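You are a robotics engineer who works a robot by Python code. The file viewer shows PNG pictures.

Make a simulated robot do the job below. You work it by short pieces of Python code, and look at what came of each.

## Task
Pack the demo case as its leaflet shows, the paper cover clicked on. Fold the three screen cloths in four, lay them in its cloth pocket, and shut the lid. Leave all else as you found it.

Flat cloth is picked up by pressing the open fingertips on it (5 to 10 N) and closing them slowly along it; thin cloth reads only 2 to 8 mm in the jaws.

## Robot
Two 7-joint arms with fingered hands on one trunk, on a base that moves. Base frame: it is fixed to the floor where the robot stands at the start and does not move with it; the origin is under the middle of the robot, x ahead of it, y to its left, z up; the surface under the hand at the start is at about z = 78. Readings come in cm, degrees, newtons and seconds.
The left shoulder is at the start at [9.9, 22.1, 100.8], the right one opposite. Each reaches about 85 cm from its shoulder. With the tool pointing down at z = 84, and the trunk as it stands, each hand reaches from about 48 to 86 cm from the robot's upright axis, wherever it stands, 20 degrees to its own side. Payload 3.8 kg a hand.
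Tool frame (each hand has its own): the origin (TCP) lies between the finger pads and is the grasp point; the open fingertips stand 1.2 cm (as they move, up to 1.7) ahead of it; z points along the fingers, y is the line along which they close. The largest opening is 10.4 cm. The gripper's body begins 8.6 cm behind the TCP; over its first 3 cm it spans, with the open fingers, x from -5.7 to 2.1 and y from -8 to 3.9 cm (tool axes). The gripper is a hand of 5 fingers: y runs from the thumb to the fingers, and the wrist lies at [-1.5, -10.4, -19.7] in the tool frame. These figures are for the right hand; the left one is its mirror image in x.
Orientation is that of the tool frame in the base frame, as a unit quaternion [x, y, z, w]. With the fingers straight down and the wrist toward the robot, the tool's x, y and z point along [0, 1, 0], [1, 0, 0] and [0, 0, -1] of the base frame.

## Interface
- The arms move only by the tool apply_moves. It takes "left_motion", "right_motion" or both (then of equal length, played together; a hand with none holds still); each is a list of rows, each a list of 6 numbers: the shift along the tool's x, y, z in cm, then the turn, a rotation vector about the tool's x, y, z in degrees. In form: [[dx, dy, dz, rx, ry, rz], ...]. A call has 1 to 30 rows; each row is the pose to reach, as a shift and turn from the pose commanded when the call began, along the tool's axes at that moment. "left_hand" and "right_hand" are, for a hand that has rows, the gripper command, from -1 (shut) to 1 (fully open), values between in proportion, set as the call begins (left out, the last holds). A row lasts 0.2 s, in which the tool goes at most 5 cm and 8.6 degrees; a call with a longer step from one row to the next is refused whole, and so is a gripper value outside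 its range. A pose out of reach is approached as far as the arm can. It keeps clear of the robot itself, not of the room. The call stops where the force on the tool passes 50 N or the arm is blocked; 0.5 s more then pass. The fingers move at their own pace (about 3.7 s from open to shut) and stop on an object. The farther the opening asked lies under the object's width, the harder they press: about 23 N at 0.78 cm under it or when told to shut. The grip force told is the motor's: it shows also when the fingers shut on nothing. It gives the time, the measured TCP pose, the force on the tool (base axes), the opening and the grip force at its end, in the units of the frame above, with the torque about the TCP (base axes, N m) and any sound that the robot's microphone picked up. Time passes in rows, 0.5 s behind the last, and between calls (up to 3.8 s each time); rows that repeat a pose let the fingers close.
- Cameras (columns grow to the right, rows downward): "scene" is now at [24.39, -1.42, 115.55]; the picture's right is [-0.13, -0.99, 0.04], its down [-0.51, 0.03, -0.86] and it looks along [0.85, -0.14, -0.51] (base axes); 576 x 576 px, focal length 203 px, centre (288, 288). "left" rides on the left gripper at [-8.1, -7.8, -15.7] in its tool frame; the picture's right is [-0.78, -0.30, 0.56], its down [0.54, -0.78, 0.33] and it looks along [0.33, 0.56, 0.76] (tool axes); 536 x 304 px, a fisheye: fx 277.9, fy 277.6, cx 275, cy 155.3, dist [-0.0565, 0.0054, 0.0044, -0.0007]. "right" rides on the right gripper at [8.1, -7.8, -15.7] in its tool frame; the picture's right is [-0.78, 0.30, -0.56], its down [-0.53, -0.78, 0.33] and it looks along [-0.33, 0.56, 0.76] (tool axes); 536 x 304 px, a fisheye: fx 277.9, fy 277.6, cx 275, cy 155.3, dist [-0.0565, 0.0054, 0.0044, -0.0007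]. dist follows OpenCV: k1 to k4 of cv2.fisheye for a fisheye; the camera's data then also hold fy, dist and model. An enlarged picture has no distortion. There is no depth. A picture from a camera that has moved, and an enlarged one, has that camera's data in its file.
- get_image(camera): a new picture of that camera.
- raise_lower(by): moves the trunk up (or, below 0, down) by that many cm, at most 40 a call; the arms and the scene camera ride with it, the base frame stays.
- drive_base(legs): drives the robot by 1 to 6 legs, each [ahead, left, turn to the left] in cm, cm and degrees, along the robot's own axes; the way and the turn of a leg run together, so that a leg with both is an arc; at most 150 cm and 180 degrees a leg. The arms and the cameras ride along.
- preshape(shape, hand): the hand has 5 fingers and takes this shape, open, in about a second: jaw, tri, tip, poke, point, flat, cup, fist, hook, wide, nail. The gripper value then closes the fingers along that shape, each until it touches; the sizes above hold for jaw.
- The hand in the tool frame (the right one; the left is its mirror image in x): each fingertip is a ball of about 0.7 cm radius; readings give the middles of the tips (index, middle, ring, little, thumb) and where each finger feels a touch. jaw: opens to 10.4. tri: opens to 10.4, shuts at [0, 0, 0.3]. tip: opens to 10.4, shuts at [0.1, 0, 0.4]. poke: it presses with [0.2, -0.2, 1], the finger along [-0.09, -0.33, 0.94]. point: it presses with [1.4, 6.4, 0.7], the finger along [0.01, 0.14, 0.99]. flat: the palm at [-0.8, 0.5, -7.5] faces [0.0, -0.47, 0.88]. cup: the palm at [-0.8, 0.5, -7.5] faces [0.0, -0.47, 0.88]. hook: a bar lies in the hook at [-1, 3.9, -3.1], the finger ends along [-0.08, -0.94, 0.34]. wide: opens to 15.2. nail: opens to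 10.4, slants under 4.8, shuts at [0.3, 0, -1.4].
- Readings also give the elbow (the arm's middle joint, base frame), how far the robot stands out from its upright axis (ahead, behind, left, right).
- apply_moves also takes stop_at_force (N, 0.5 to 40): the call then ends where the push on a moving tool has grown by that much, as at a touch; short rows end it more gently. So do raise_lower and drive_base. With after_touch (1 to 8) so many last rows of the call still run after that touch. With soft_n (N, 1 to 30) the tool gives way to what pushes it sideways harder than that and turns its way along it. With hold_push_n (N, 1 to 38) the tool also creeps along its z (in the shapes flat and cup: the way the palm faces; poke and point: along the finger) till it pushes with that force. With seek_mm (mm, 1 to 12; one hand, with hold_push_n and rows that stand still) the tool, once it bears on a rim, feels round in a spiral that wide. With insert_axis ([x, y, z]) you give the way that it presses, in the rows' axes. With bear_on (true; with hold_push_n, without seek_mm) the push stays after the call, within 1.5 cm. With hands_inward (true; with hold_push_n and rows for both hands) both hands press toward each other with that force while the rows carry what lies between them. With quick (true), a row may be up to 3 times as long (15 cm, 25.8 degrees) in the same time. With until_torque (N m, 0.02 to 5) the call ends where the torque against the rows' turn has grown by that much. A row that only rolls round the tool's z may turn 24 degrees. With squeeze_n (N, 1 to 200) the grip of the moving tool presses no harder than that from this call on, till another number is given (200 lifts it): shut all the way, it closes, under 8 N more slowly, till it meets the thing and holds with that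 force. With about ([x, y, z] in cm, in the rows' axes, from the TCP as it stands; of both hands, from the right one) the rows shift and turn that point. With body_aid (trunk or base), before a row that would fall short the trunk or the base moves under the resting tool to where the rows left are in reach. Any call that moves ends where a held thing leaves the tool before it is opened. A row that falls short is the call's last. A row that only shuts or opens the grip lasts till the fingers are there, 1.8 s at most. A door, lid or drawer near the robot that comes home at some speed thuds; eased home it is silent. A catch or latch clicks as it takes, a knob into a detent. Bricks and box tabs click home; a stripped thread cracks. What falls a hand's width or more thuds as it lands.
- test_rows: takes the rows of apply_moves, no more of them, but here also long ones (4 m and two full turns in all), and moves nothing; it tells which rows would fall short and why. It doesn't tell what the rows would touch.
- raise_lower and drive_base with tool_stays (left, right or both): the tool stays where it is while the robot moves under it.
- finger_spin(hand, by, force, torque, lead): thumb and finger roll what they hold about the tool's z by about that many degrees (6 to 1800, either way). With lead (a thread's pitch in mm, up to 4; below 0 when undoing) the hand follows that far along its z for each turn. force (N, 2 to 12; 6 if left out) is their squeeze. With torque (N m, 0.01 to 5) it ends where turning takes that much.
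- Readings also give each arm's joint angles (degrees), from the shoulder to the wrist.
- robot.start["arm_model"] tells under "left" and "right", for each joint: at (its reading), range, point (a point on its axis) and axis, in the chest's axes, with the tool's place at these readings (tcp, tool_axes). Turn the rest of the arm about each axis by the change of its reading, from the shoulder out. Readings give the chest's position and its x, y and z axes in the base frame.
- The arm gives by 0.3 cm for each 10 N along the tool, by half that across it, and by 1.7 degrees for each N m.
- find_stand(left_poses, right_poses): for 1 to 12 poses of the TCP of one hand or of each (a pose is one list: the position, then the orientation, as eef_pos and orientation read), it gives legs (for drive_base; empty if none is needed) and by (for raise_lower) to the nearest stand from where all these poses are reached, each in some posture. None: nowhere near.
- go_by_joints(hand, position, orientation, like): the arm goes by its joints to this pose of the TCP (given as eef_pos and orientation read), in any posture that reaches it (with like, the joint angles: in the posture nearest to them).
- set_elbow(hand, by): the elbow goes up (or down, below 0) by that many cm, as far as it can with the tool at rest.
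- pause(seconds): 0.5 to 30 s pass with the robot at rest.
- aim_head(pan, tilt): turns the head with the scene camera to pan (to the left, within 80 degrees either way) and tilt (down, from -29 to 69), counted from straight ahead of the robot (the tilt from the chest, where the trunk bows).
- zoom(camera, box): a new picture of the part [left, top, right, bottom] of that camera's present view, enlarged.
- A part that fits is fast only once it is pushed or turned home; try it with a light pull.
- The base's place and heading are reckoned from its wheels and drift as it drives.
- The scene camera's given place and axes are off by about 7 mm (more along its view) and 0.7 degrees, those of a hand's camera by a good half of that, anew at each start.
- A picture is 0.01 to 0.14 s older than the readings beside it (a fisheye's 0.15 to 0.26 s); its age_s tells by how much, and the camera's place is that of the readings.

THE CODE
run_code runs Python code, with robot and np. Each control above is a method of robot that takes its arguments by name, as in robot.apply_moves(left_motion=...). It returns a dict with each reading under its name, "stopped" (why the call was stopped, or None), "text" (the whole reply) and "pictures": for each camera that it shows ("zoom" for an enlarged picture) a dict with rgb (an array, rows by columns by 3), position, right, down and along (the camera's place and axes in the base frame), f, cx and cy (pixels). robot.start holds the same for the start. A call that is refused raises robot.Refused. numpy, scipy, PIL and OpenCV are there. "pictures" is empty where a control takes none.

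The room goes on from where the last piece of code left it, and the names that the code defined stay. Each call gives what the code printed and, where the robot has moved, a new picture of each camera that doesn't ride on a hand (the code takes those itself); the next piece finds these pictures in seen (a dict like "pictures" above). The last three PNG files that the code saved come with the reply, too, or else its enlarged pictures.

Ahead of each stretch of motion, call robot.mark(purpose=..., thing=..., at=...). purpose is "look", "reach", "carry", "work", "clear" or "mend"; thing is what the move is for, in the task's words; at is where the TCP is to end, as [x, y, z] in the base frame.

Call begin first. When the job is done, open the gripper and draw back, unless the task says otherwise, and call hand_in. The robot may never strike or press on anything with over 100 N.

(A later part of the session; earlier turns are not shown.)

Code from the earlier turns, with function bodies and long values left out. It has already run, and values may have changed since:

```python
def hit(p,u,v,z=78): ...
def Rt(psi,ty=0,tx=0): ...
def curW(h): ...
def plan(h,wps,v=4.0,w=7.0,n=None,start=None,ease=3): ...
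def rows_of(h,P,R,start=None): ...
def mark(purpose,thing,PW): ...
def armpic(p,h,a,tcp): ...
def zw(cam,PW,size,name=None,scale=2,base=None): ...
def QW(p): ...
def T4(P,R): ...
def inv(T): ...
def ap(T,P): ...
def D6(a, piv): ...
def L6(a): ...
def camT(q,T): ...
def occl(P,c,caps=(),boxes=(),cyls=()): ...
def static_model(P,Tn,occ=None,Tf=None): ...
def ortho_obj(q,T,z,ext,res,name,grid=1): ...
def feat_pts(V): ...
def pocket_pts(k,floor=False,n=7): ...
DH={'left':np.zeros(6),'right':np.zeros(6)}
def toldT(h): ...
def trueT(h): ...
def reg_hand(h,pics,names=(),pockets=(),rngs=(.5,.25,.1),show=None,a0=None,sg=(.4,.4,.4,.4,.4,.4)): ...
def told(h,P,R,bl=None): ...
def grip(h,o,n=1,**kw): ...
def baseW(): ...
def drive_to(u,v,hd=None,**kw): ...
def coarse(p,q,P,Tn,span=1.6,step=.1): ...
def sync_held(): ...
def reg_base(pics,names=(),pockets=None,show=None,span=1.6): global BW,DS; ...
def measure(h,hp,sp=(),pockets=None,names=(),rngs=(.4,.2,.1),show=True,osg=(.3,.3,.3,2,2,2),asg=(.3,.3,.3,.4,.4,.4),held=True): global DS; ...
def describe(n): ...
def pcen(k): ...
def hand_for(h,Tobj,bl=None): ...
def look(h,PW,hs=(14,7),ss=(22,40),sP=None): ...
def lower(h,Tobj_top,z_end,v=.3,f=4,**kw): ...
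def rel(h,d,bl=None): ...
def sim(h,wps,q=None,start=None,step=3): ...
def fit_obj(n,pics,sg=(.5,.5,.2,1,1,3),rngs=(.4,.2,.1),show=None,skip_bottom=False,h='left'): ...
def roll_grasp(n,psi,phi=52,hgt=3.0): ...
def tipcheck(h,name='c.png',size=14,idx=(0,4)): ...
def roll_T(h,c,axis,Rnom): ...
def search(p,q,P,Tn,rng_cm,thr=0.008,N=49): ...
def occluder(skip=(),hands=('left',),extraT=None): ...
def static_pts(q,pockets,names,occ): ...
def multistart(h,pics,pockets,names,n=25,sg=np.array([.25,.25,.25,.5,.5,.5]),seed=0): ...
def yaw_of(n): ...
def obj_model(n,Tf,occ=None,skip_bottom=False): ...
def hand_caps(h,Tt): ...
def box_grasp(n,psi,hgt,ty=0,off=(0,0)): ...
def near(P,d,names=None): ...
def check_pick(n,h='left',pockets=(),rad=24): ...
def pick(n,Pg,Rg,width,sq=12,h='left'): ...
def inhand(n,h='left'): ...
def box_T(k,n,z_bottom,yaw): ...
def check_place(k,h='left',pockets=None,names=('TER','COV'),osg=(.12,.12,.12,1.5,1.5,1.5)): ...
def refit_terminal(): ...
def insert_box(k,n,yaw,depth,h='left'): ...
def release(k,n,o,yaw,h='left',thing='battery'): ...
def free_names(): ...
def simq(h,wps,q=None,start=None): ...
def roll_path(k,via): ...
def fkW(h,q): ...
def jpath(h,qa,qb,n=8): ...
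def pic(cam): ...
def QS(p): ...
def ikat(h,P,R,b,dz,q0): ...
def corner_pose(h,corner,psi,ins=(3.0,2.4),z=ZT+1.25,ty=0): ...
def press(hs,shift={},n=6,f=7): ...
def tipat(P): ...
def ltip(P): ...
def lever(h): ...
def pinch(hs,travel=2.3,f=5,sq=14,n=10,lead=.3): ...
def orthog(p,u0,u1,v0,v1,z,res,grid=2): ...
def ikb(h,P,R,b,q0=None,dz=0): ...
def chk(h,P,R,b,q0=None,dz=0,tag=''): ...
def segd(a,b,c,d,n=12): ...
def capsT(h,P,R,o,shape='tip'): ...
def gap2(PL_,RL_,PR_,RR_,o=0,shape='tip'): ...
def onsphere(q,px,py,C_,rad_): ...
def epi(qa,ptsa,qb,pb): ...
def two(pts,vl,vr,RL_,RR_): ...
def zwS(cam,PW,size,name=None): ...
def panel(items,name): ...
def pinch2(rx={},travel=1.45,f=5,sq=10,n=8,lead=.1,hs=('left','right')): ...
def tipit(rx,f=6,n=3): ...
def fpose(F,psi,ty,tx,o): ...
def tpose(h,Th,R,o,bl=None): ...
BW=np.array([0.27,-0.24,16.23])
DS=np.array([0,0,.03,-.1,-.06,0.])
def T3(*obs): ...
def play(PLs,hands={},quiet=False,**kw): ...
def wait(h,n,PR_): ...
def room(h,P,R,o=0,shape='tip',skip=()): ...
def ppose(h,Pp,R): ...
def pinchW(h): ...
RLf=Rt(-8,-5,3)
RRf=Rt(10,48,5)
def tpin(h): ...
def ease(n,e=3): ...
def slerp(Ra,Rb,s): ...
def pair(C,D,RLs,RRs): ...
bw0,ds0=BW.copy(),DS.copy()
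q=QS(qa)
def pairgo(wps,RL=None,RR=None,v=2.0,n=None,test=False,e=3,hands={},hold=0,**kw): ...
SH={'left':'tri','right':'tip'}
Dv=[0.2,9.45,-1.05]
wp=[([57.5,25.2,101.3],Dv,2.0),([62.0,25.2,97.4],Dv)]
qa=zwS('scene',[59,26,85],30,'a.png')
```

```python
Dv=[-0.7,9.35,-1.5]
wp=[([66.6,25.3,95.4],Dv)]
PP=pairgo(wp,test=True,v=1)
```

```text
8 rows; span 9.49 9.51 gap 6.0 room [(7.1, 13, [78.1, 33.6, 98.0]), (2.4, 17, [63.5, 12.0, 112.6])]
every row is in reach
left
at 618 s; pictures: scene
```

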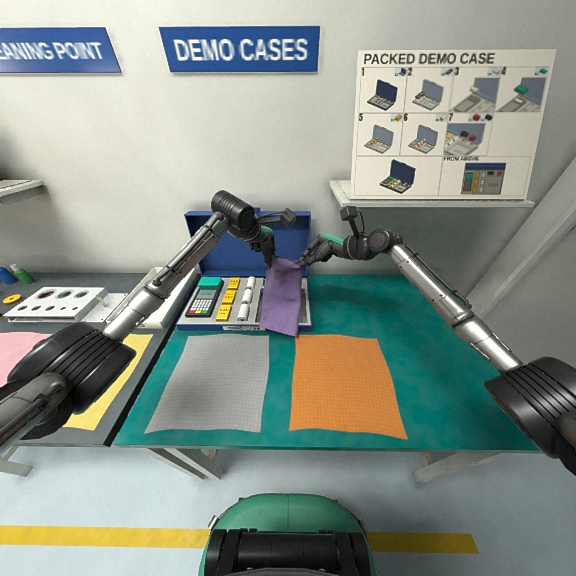

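```python
RRm=Rt(8,44,10)
PP=pairgo(wp,None,RRm,test=True,v=1)
mark('carry','purple screen cloth',[66.6,25.3,95.4])
r=pairgo(wp,None,RRm,v=1.0,hold=1)
qa=zwS('scene',[61,26,84],30,'a.png');qb=zwS('left',[57,26,80],20,'b.png');qc=zwS('right',[57,26,80],20,'c.png')
```

```text
8 rows; span 9.49 9.51 gap 3.9 room [(7.1, 13, [78.1, 33.6, 98.0]), (3.7, 0, [63.5, 8.0, 112.6])]
every row is in reach
left 
t 619.9 stopped: None []
  left W [66.4  29.92 94.91] F [-0.4, -0.1, -0.1] T [-0.02, -0.05, 0.02] open 0.0 grip 13.9 elbow [ 27.84  49.99 104.79] q [66.8, 11.9, -41.7, 66.6, 31.4, -71.6, 26.6]
  right W [67.06 20.34 96.04] F [0.1, 0.2, -0.1] T [0.02, -0.02, 0.02] open 0.4 grip 9.3 elbow [ 25.35  -7.47 102.  ] q [58.8, 22.0, -40.1, 69.8, 62.2, -44.8, 33.4]
pinches [66.31 29.9  94.71] [67.   20.59 96.21]
at 623 s; pictures: scene, a.png, b.png, c.png
```

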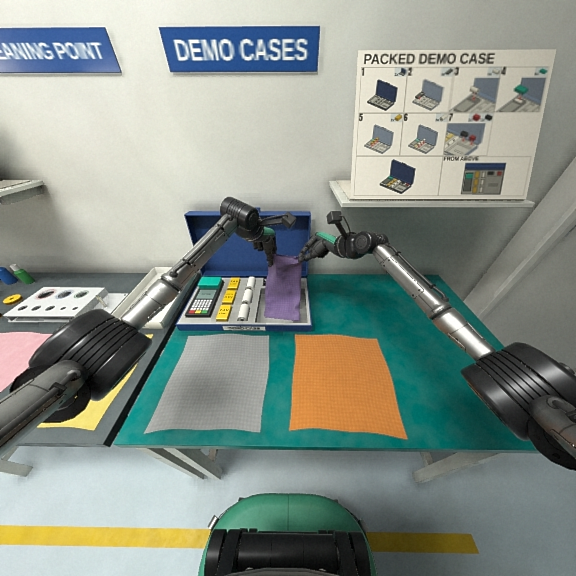

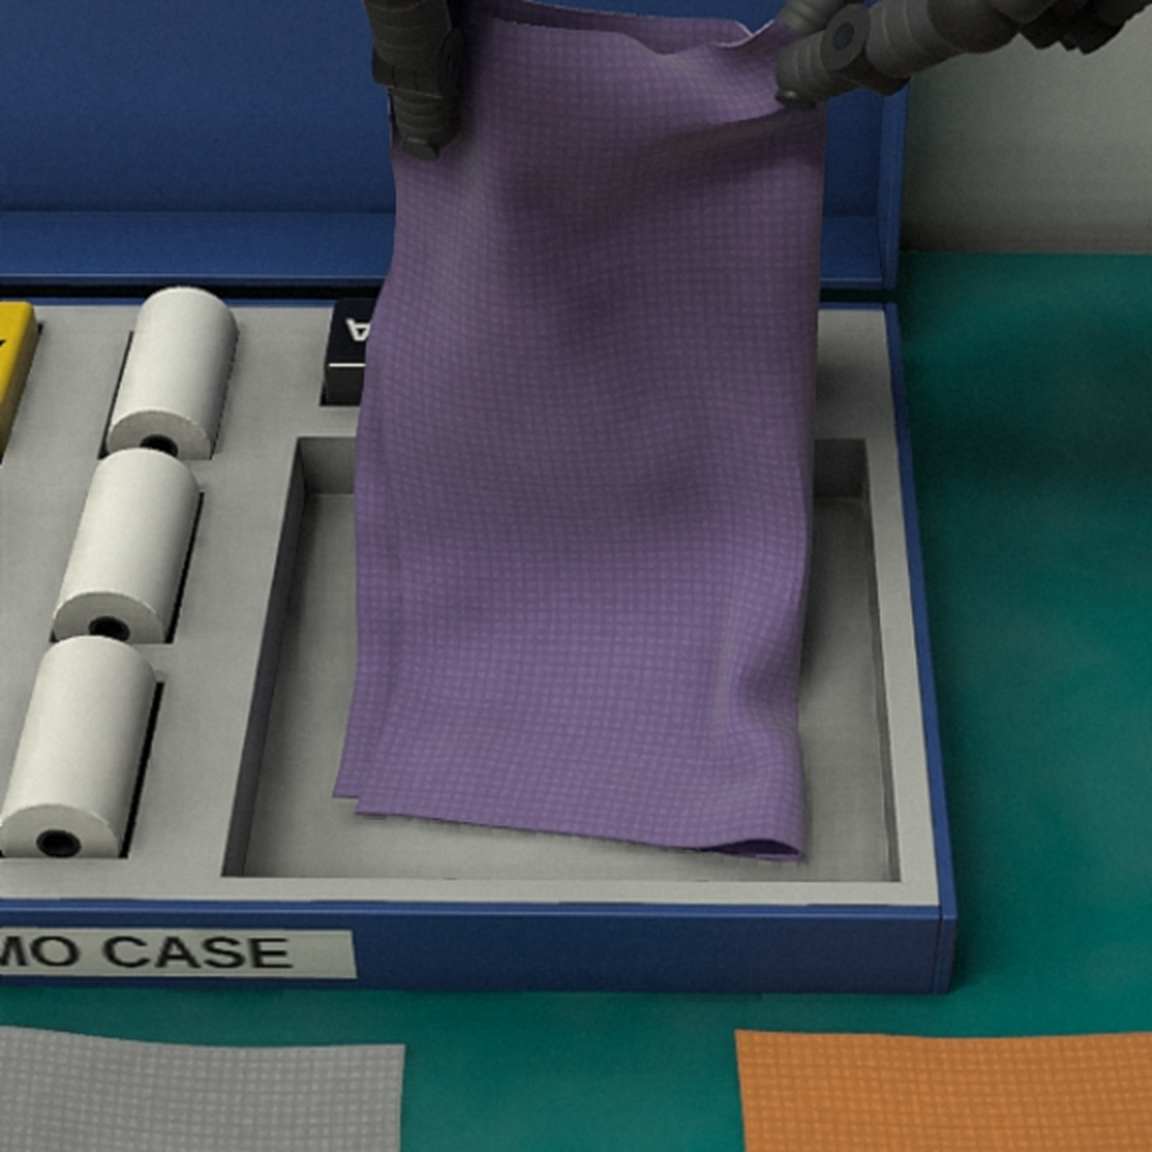

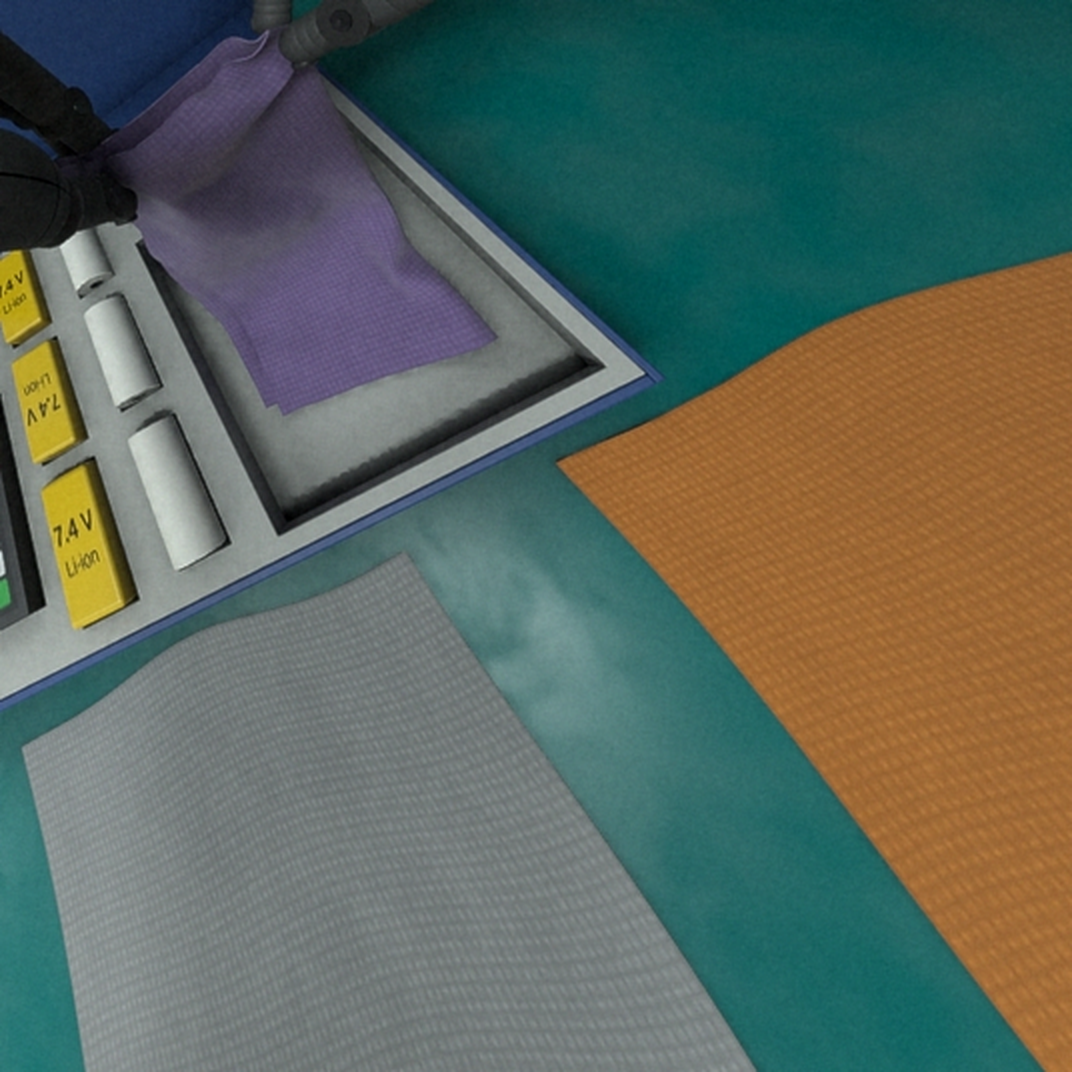

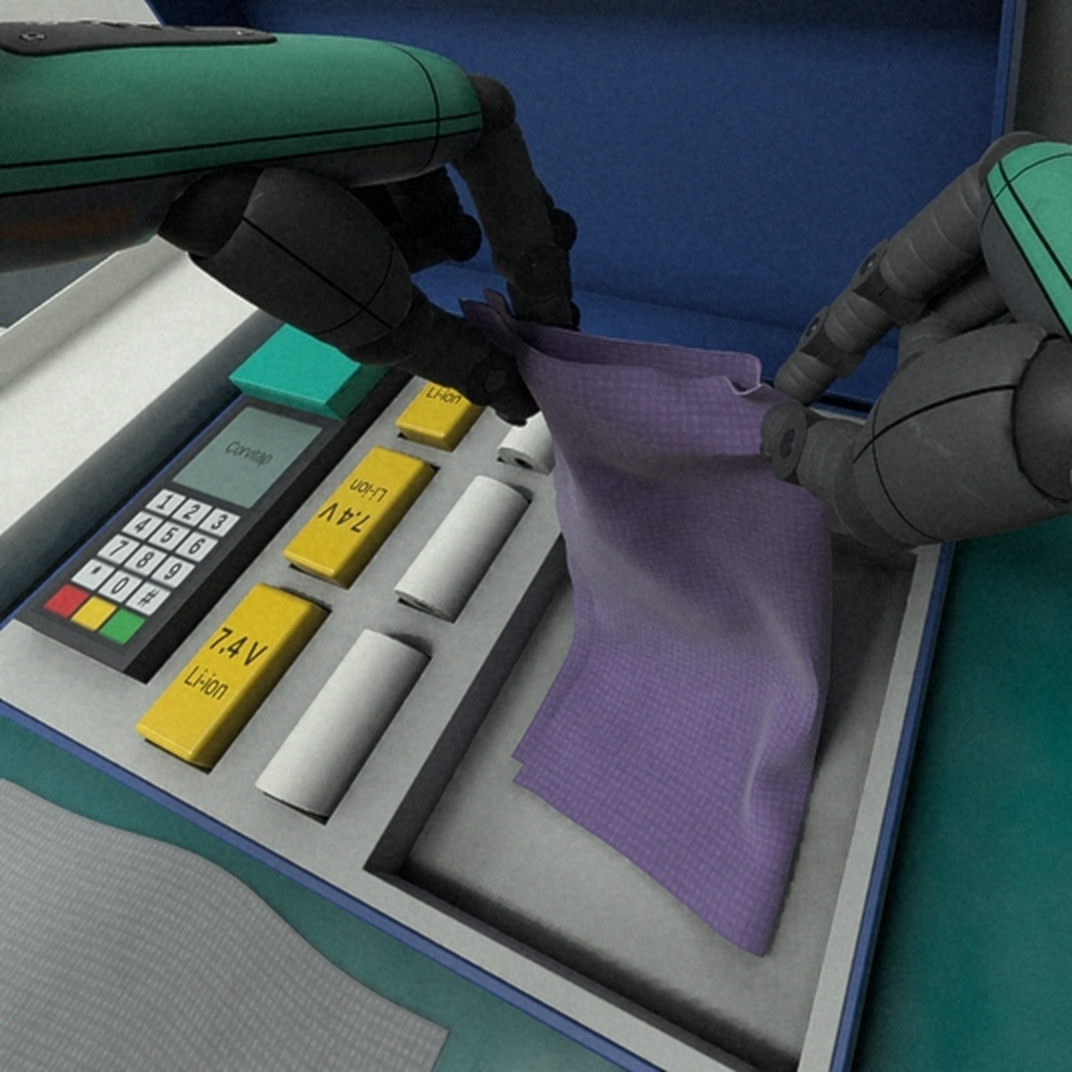

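```python
def H(q,pts,z):
    Q=QS(q)
    for p in pts: print(p,hit(Q,p[0]/2,p[1]/2,z).round(2))
H(qa,[(333,796),(357,812),(803,858)],78.85);H(qa,[(222,875),(900,881)],80.9)
H(qb,[(266,406),(281,415),(497,337)],78.85);H(qc,[(513,757),(514,781),(764,955)],78.85)
```

```text
(333, 796) [58.05 32.8  78.85]
(357, 812) [57.52 32.12 78.85]
(803, 858) [56.18 20.65 78.85]
(222, 875) [53.66 34.84 80.9 ]
(900, 881) [53.76 18.45 80.9 ]
(266, 406) [58.22 32.7  78.85]
(281, 415) [57.53 32.18 78.85]
(497, 337) [56.08 20.54 78.85]
(513, 757) [58.25 32.26 78.85]
(514, 781) [57.57 31.71 78.85]
(764, 955) [56.18 20.18 78.85]
at 623 s; pictures: none, as the robot has not moved
```

```python
RLe=Rt(-8,-5,16);RRe=Rt(16,47,13)
wp=[([68.0,25.3,91.6],[0.3,9.35,-1.3],1.5),([65.3,25.4,88.1],[1.3,9.35,-.9],1.5),([61.8,25.5,85.0],[2.0,9.3,-.3],1.5),([59.8,25.55,82.1],[2.3,9.3,0])]
PP=pairgo(wp,RLe,RRe,test=True,v=1.2)
print([room(h,PP[h][0][-1]+DH[h][:3],PP[h][1][-1],3.2,SH[h]) for h in PP])
```

```text
17 rows; span 9.37 9.58 gap 4.0 room [(2.5, 5, [60.2, 30.2, 78.7]), (1.0, 4, [57.2, 18.5, 81.0])]
every row is in reach
left 
[(2.1, 5, [58.8, 30.5, 78.7]), (0.7, 4, [55.5, 18.5, 81.0])]
at 623 s; pictures: scene
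```

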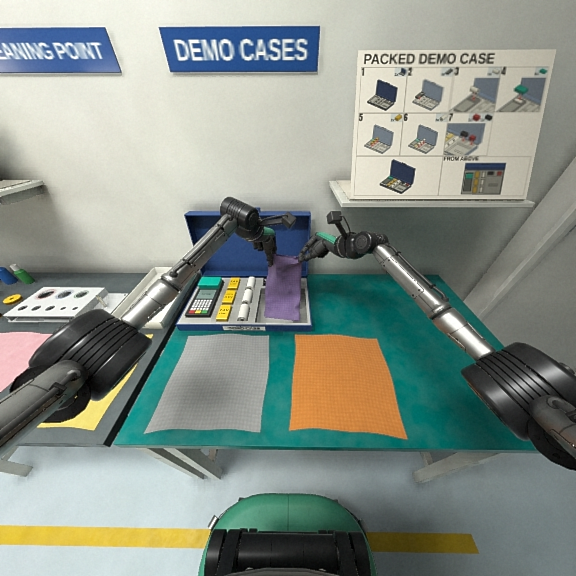

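```python
mark('work','purple screen cloth',[59.8,25.55,82.1])
r=pairgo(wp,RLe,RRe,v=1.2,hold=1,stop_at_force=None) if False else pairgo(wp,RLe,RRe,v=1.2,hold=1)
qa=zwS('scene',[61,26,81],24,'a.png');qb=zwS('left',[61,26,80],16,'b.png');qc=zwS('right',[61,26,80],16,'c.png')
```

```text
t 627.1 stopped: None []
  left W [60.87 30.32 82.28] F [-0.3, -0.5, 0.1] T [0.01, 0.0, 0.02] open 0.0 grip 13.7 elbow [19.56 54.87 95.89] q [42.4, 22.0, -45.8, 86.2, 11.4, -52.1, 41.9]
  right W [58.71 20.69 81.87] F [0.2, 0.8, 0.0] T [0.02, -0.01, 0.03] open 0.4 grip 10.0 elbow [18.33 -9.39 95.49] q [38.6, 25.9, -39.8, 75.5, 75.6, -31.3, 12.4]
pinches [60.91 30.29 82.05] [58.63 20.92 82.05]
at 627 s; pictures: scene, a.png, b.png, c.png
```

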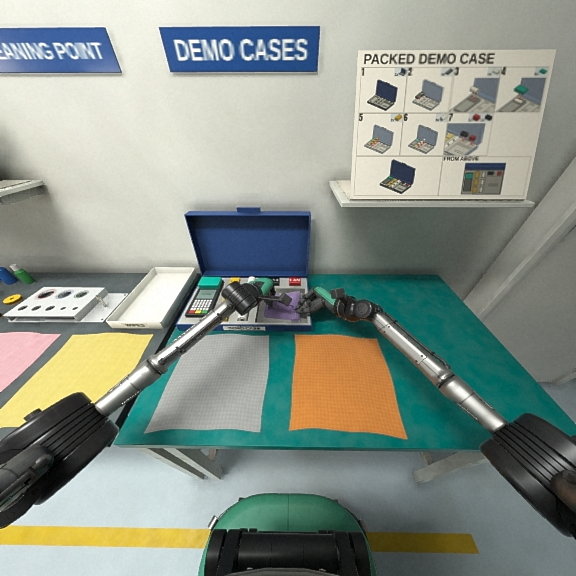

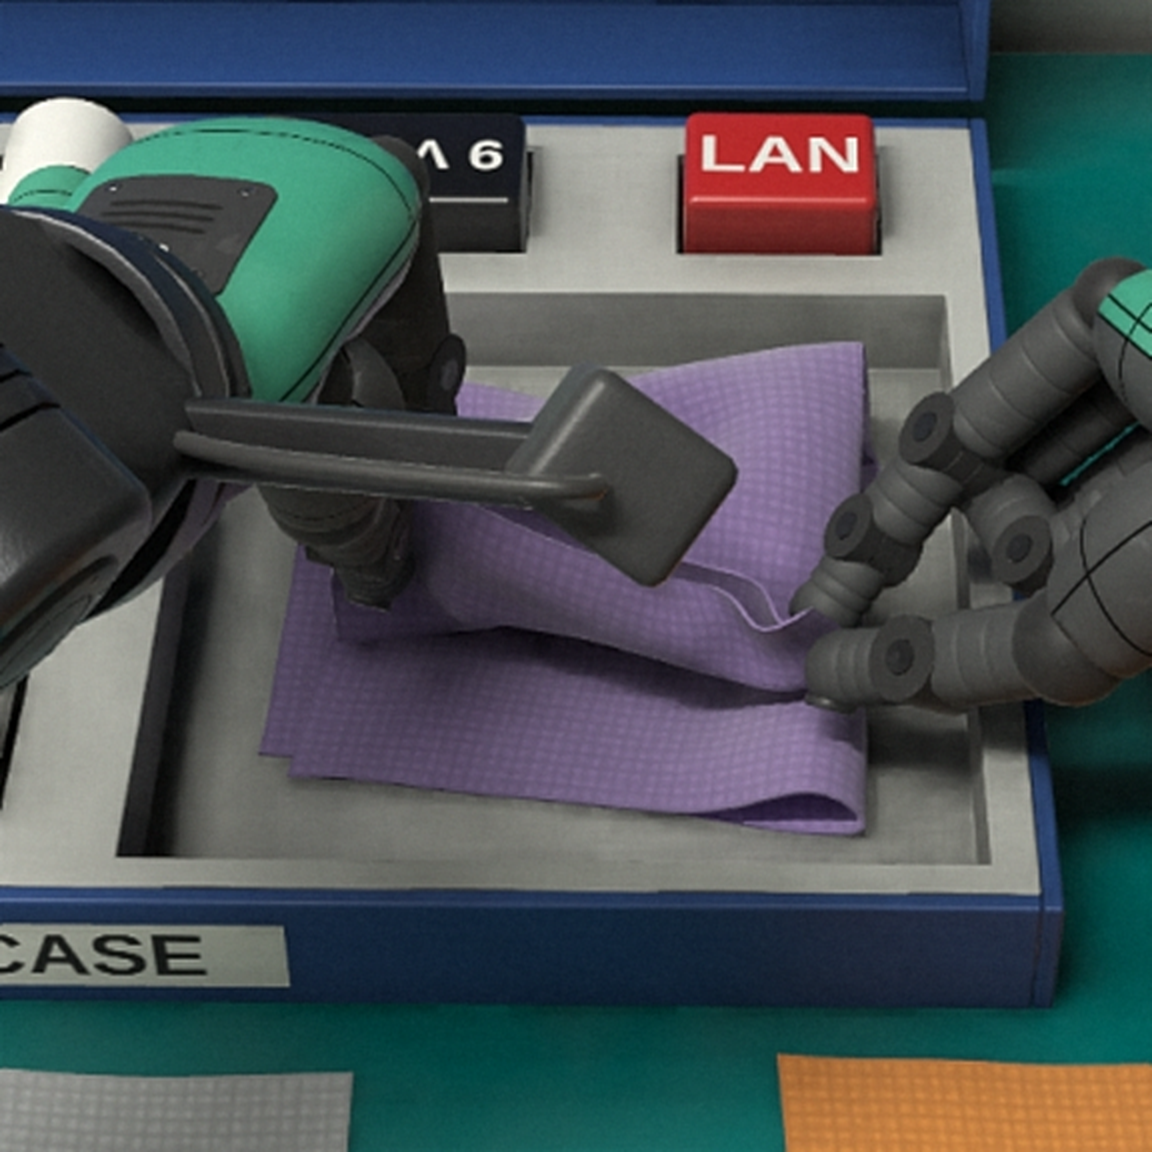

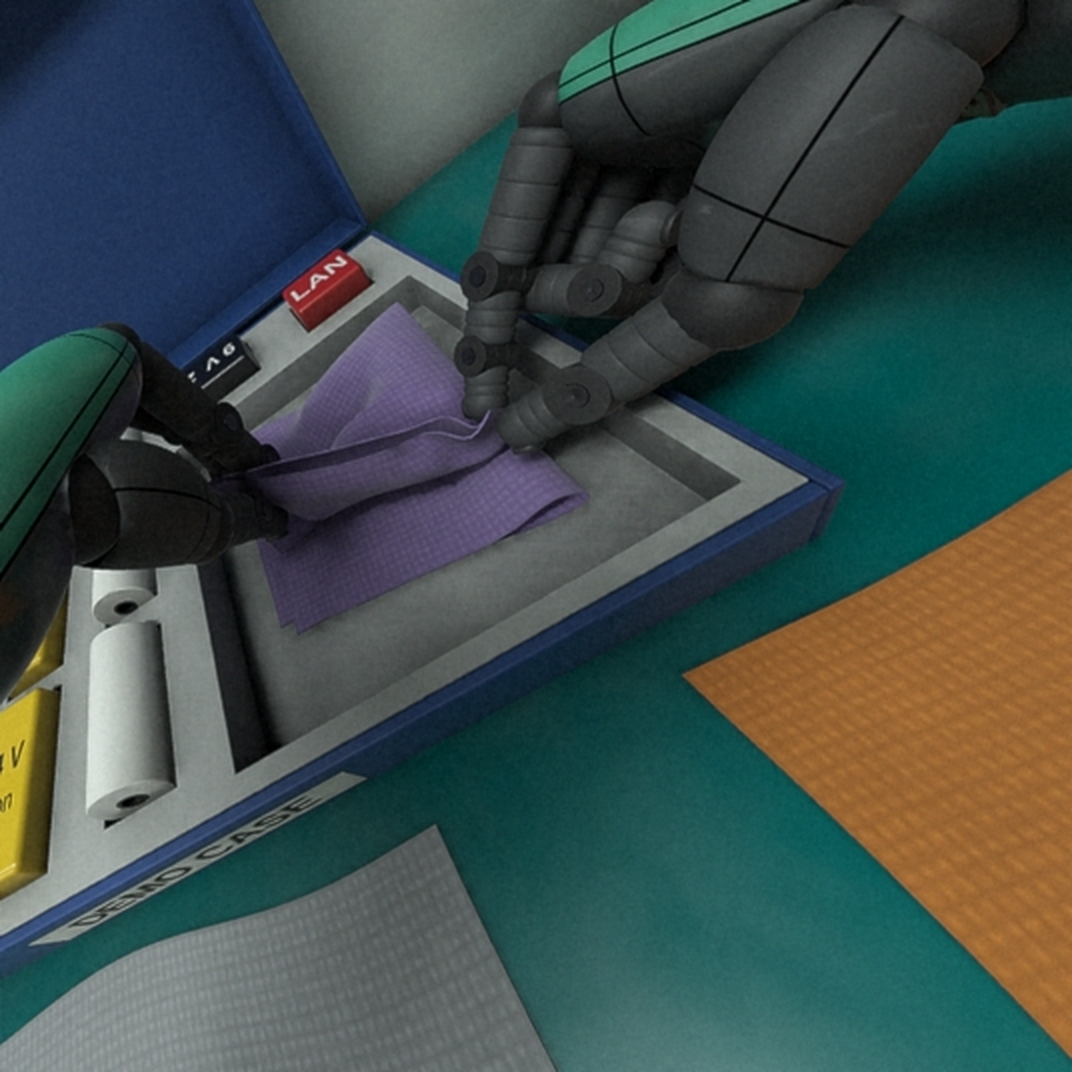

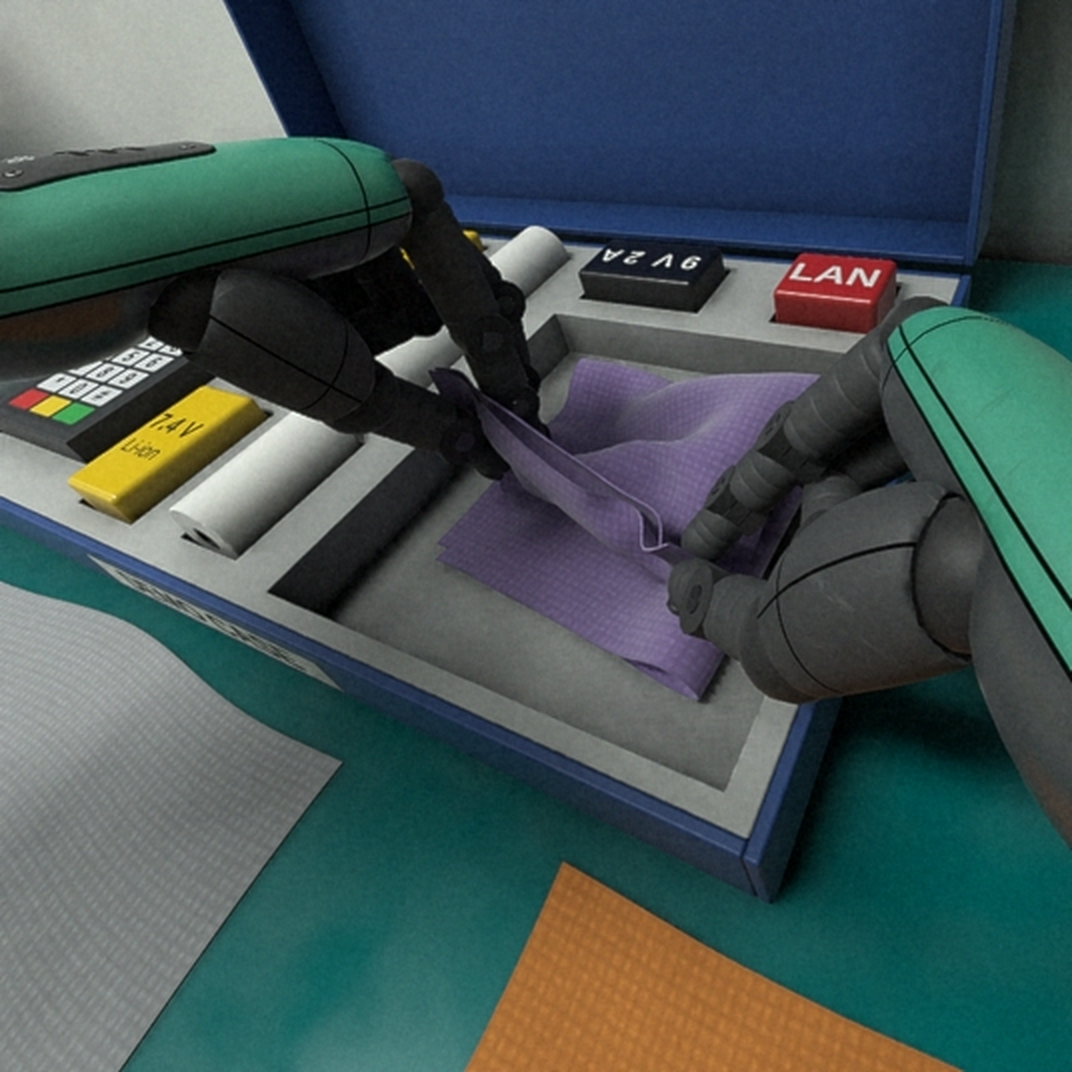

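```python
T3((qa,860,343),(qb,397,303))
H(qc,[(580,360)],79.6);H(qc,[(580,360)],80.2);H(qa,[(470,384)],79.6);H(qa,[(470,384)],80.2)
H(qa,[(259,753),(289,775),(864,834)],78.85)
T3((qa,338,640),(qb,283,553))
```

```text
[68.21 19.82 81.07] [0.04 0.04]
(580, 360) [68.46 32.56 79.6 ]
(580, 360) [67.81 31.91 80.2 ]
(470, 384) [68.42 29.21 79.6 ]
(470, 384) [67.76 29.14 80.2 ]
(259, 753) [58.1  32.84 78.85]
(289, 775) [57.52 32.18 78.85]
(864, 834) [56.19 20.7  78.85]
[59.69 30.81 80.31] [0.1 0.1]
at 627 s; pictures: none, as the robot has not moved
```

```python
wp=[([61.0,25.5,87.0],[0.5,9.35,-.5],2),([61.9,25.5,95.6],[-2.8,8.95,-.8])]
PP=pairgo(wp,Rt(-2,-5,5),Rt(12,45,8),test=True,v=1.5)
mark('mend','purple screen cloth',[61.9,25.5,95.6])
r=pairgo(wp,Rt(-2,-5,5),Rt(12,45,8),v=1.5,hold=1)
qa=zwS('scene',[61,26,84],30,'a.png');qb=zwS('left',[59,26,80],20,'b.png');qc=zwS('right',[59,26,80],20,'c.png')
```

```text
12 rows; span 9.23 9.6 gap 4.2 room [(2.9, 5, [60.2, 30.5, 78.7]), (1.4, 14, [62.8, 17.2, 81.0])]
every row is in reach
left 
t 630.0 stopped: None []
  left W [60.52 30.   95.42] F [-0.1, -0.5, -0.2] T [0.03, -0.04, 0.03] open 0.0 grip 14.1 elbow [ 25.14  52.95 101.2 ] q [57.8, 17.7, -41.6, 88.7, 23.6, -80.9, 39.6]
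  right W [63.46 20.86 95.84] F [-0.3, 0.4, 0.1] T [-0.01, -0.02, -0.02] open 0.4 grip 10.0 elbow [ 24.25  -8.8  101.31] q [56.0, 24.8, -39.3, 75.7, 67.7, -48.8, 30.1]
pinches [60.46 29.96 95.21] [63.37 21.09 96.02]
at 630 s; pictures: scene, a.png, b.png, c.png
```

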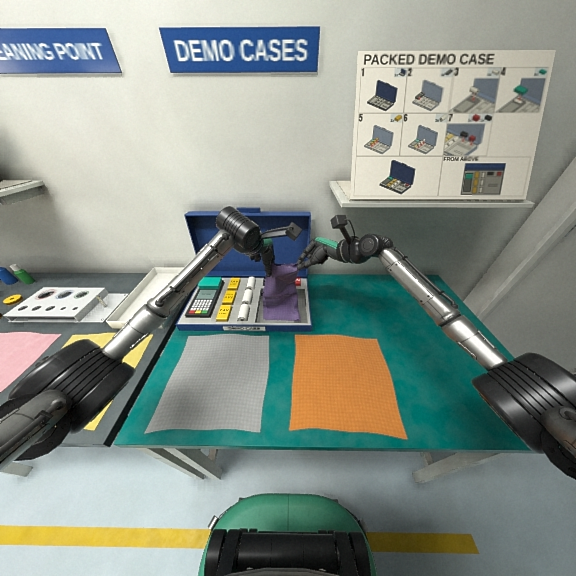

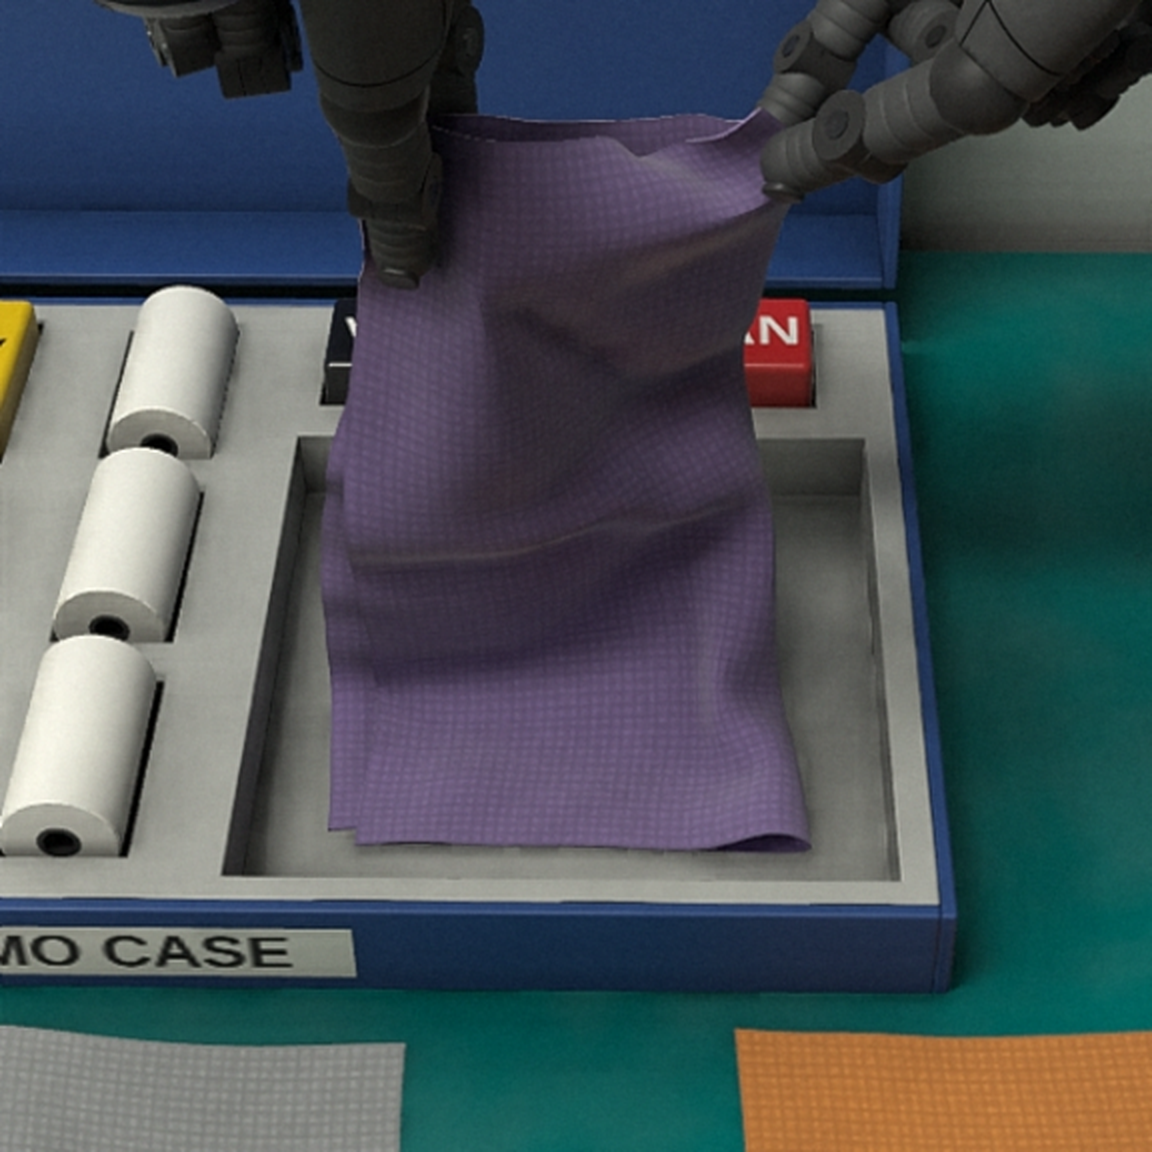

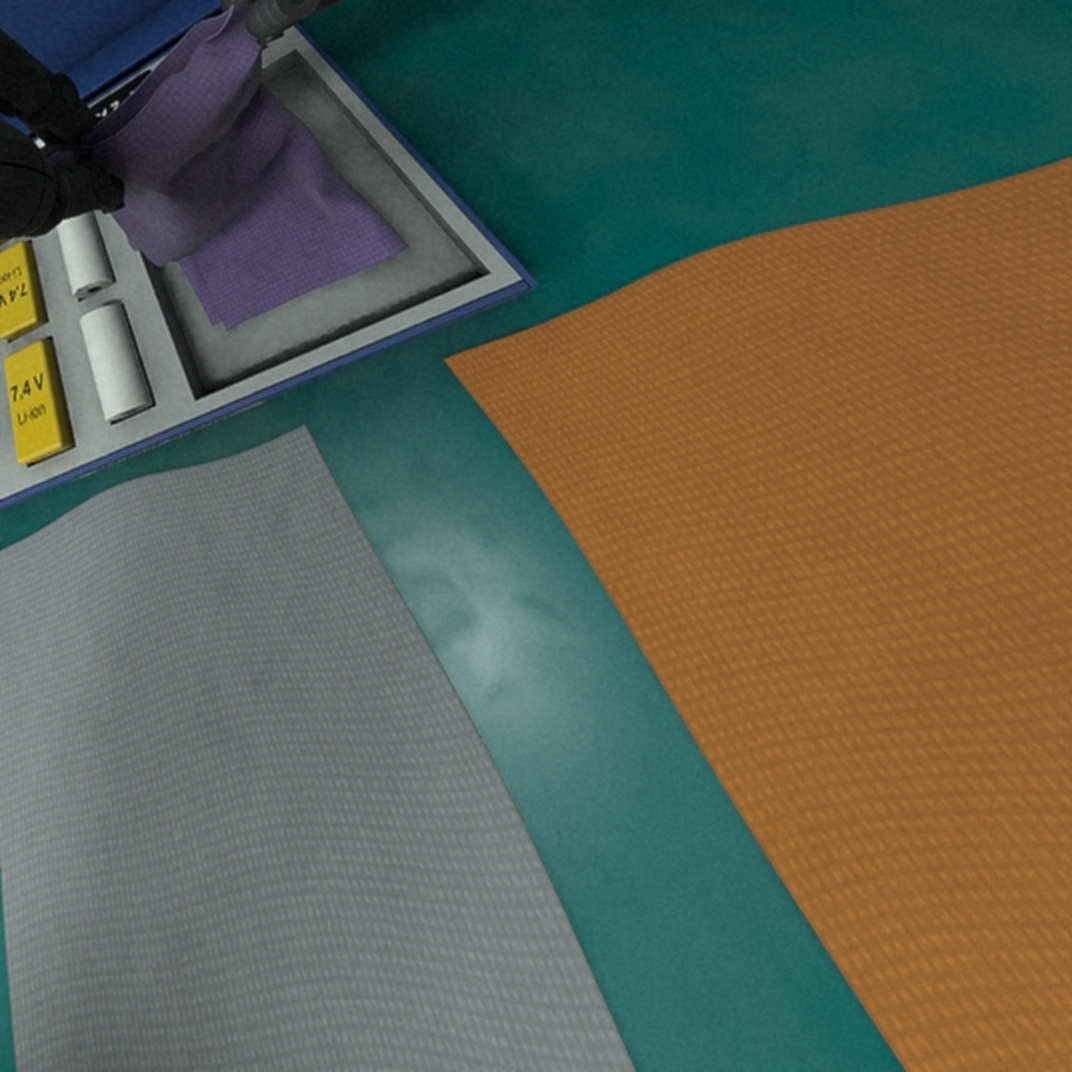

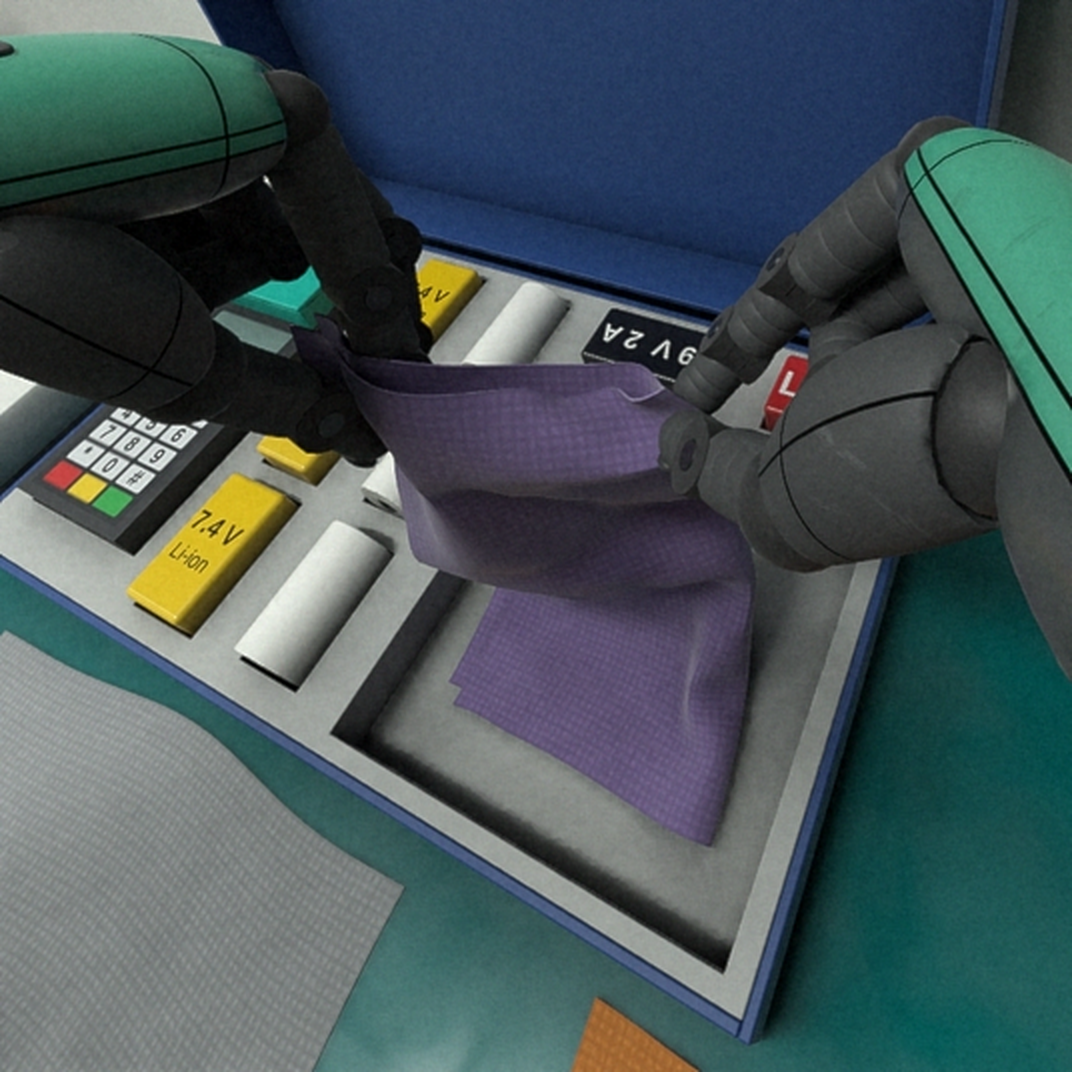

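```python
H(qa,[(329,828),(357,843),(811,848)],78.85)
wp=[([66.6,25.4,92.6],[-.5,9.35,-1.0],1.5),([69.7,25.4,88.9],[0.3,9.35,-1.0],.6),([68.6,25.4,87.6],[0.6,9.35,-1.0],.8),([65.3,25.45,87.6],[1.0,9.35,-.9],1.5),([61.9,25.5,85.4],[1.3,9.35,-.6],1.5),([59.55,25.55,81.9],[1.5,9.4,-.3])]
PP=pairgo(wp,RLe,RRe,test=True,v=1.2)
```

```text
(329, 828) [56.96 32.81 78.85]
(357, 843) [56.47 32.04 78.85]
(811, 848) [56.51 20.47 78.85]
22 rows; span 9.38 9.64 gap 4.3 room [(2.1, 5, [59.8, 30.5, 78.7]), (1.0, 4, [57.2, 18.5, 81.0])]
every row is in reach
left
at 630 s; pictures: scene
```

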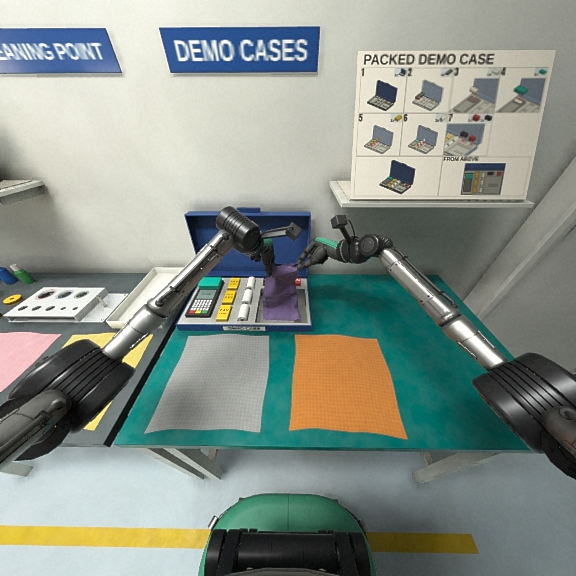

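```python
mark('mend','purple screen cloth',[69.7,25.4,88.6])
r=pairgo([wp[0],([69.7,25.4,88.6],[0.3,9.35,-1.0])],Rt(-5,-5,5),Rt(13,46,8),v=1.3)
qa=zwS('scene',[63,26,82],24,'a.png');qb=zwS('left',[64,26,80],16,'b.png');qc=zwS('right',[64,26,80],16,'c.png')
```

```text
t 633.0 stopped: None []
  left W [69.92 30.17 88.31] F [-0.5, -0.2, 0.2] T [0.01, -0.06, 0.03] open 0.0 grip 14.3 elbow [ 27.88  47.26 104.19] q [65.8, 6.5, -42.0, 51.2, 25.8, -58.0, 26.8]
  right W [69.61 20.56 88.92] F [0.0, 0.2, 0.1] T [-0.01, -0.02, 0.0] open 0.4 grip 10.4 elbow [ 27.59  -1.85 103.41] q [63.3, 10.3, -34.8, 39.4, 80.4, -43.9, -0.6]
pinches [69.86 30.13 88.1 ] [69.53 20.78 89.1 ]
at 633 s; pictures: scene, a.png, b.png, c.png
```

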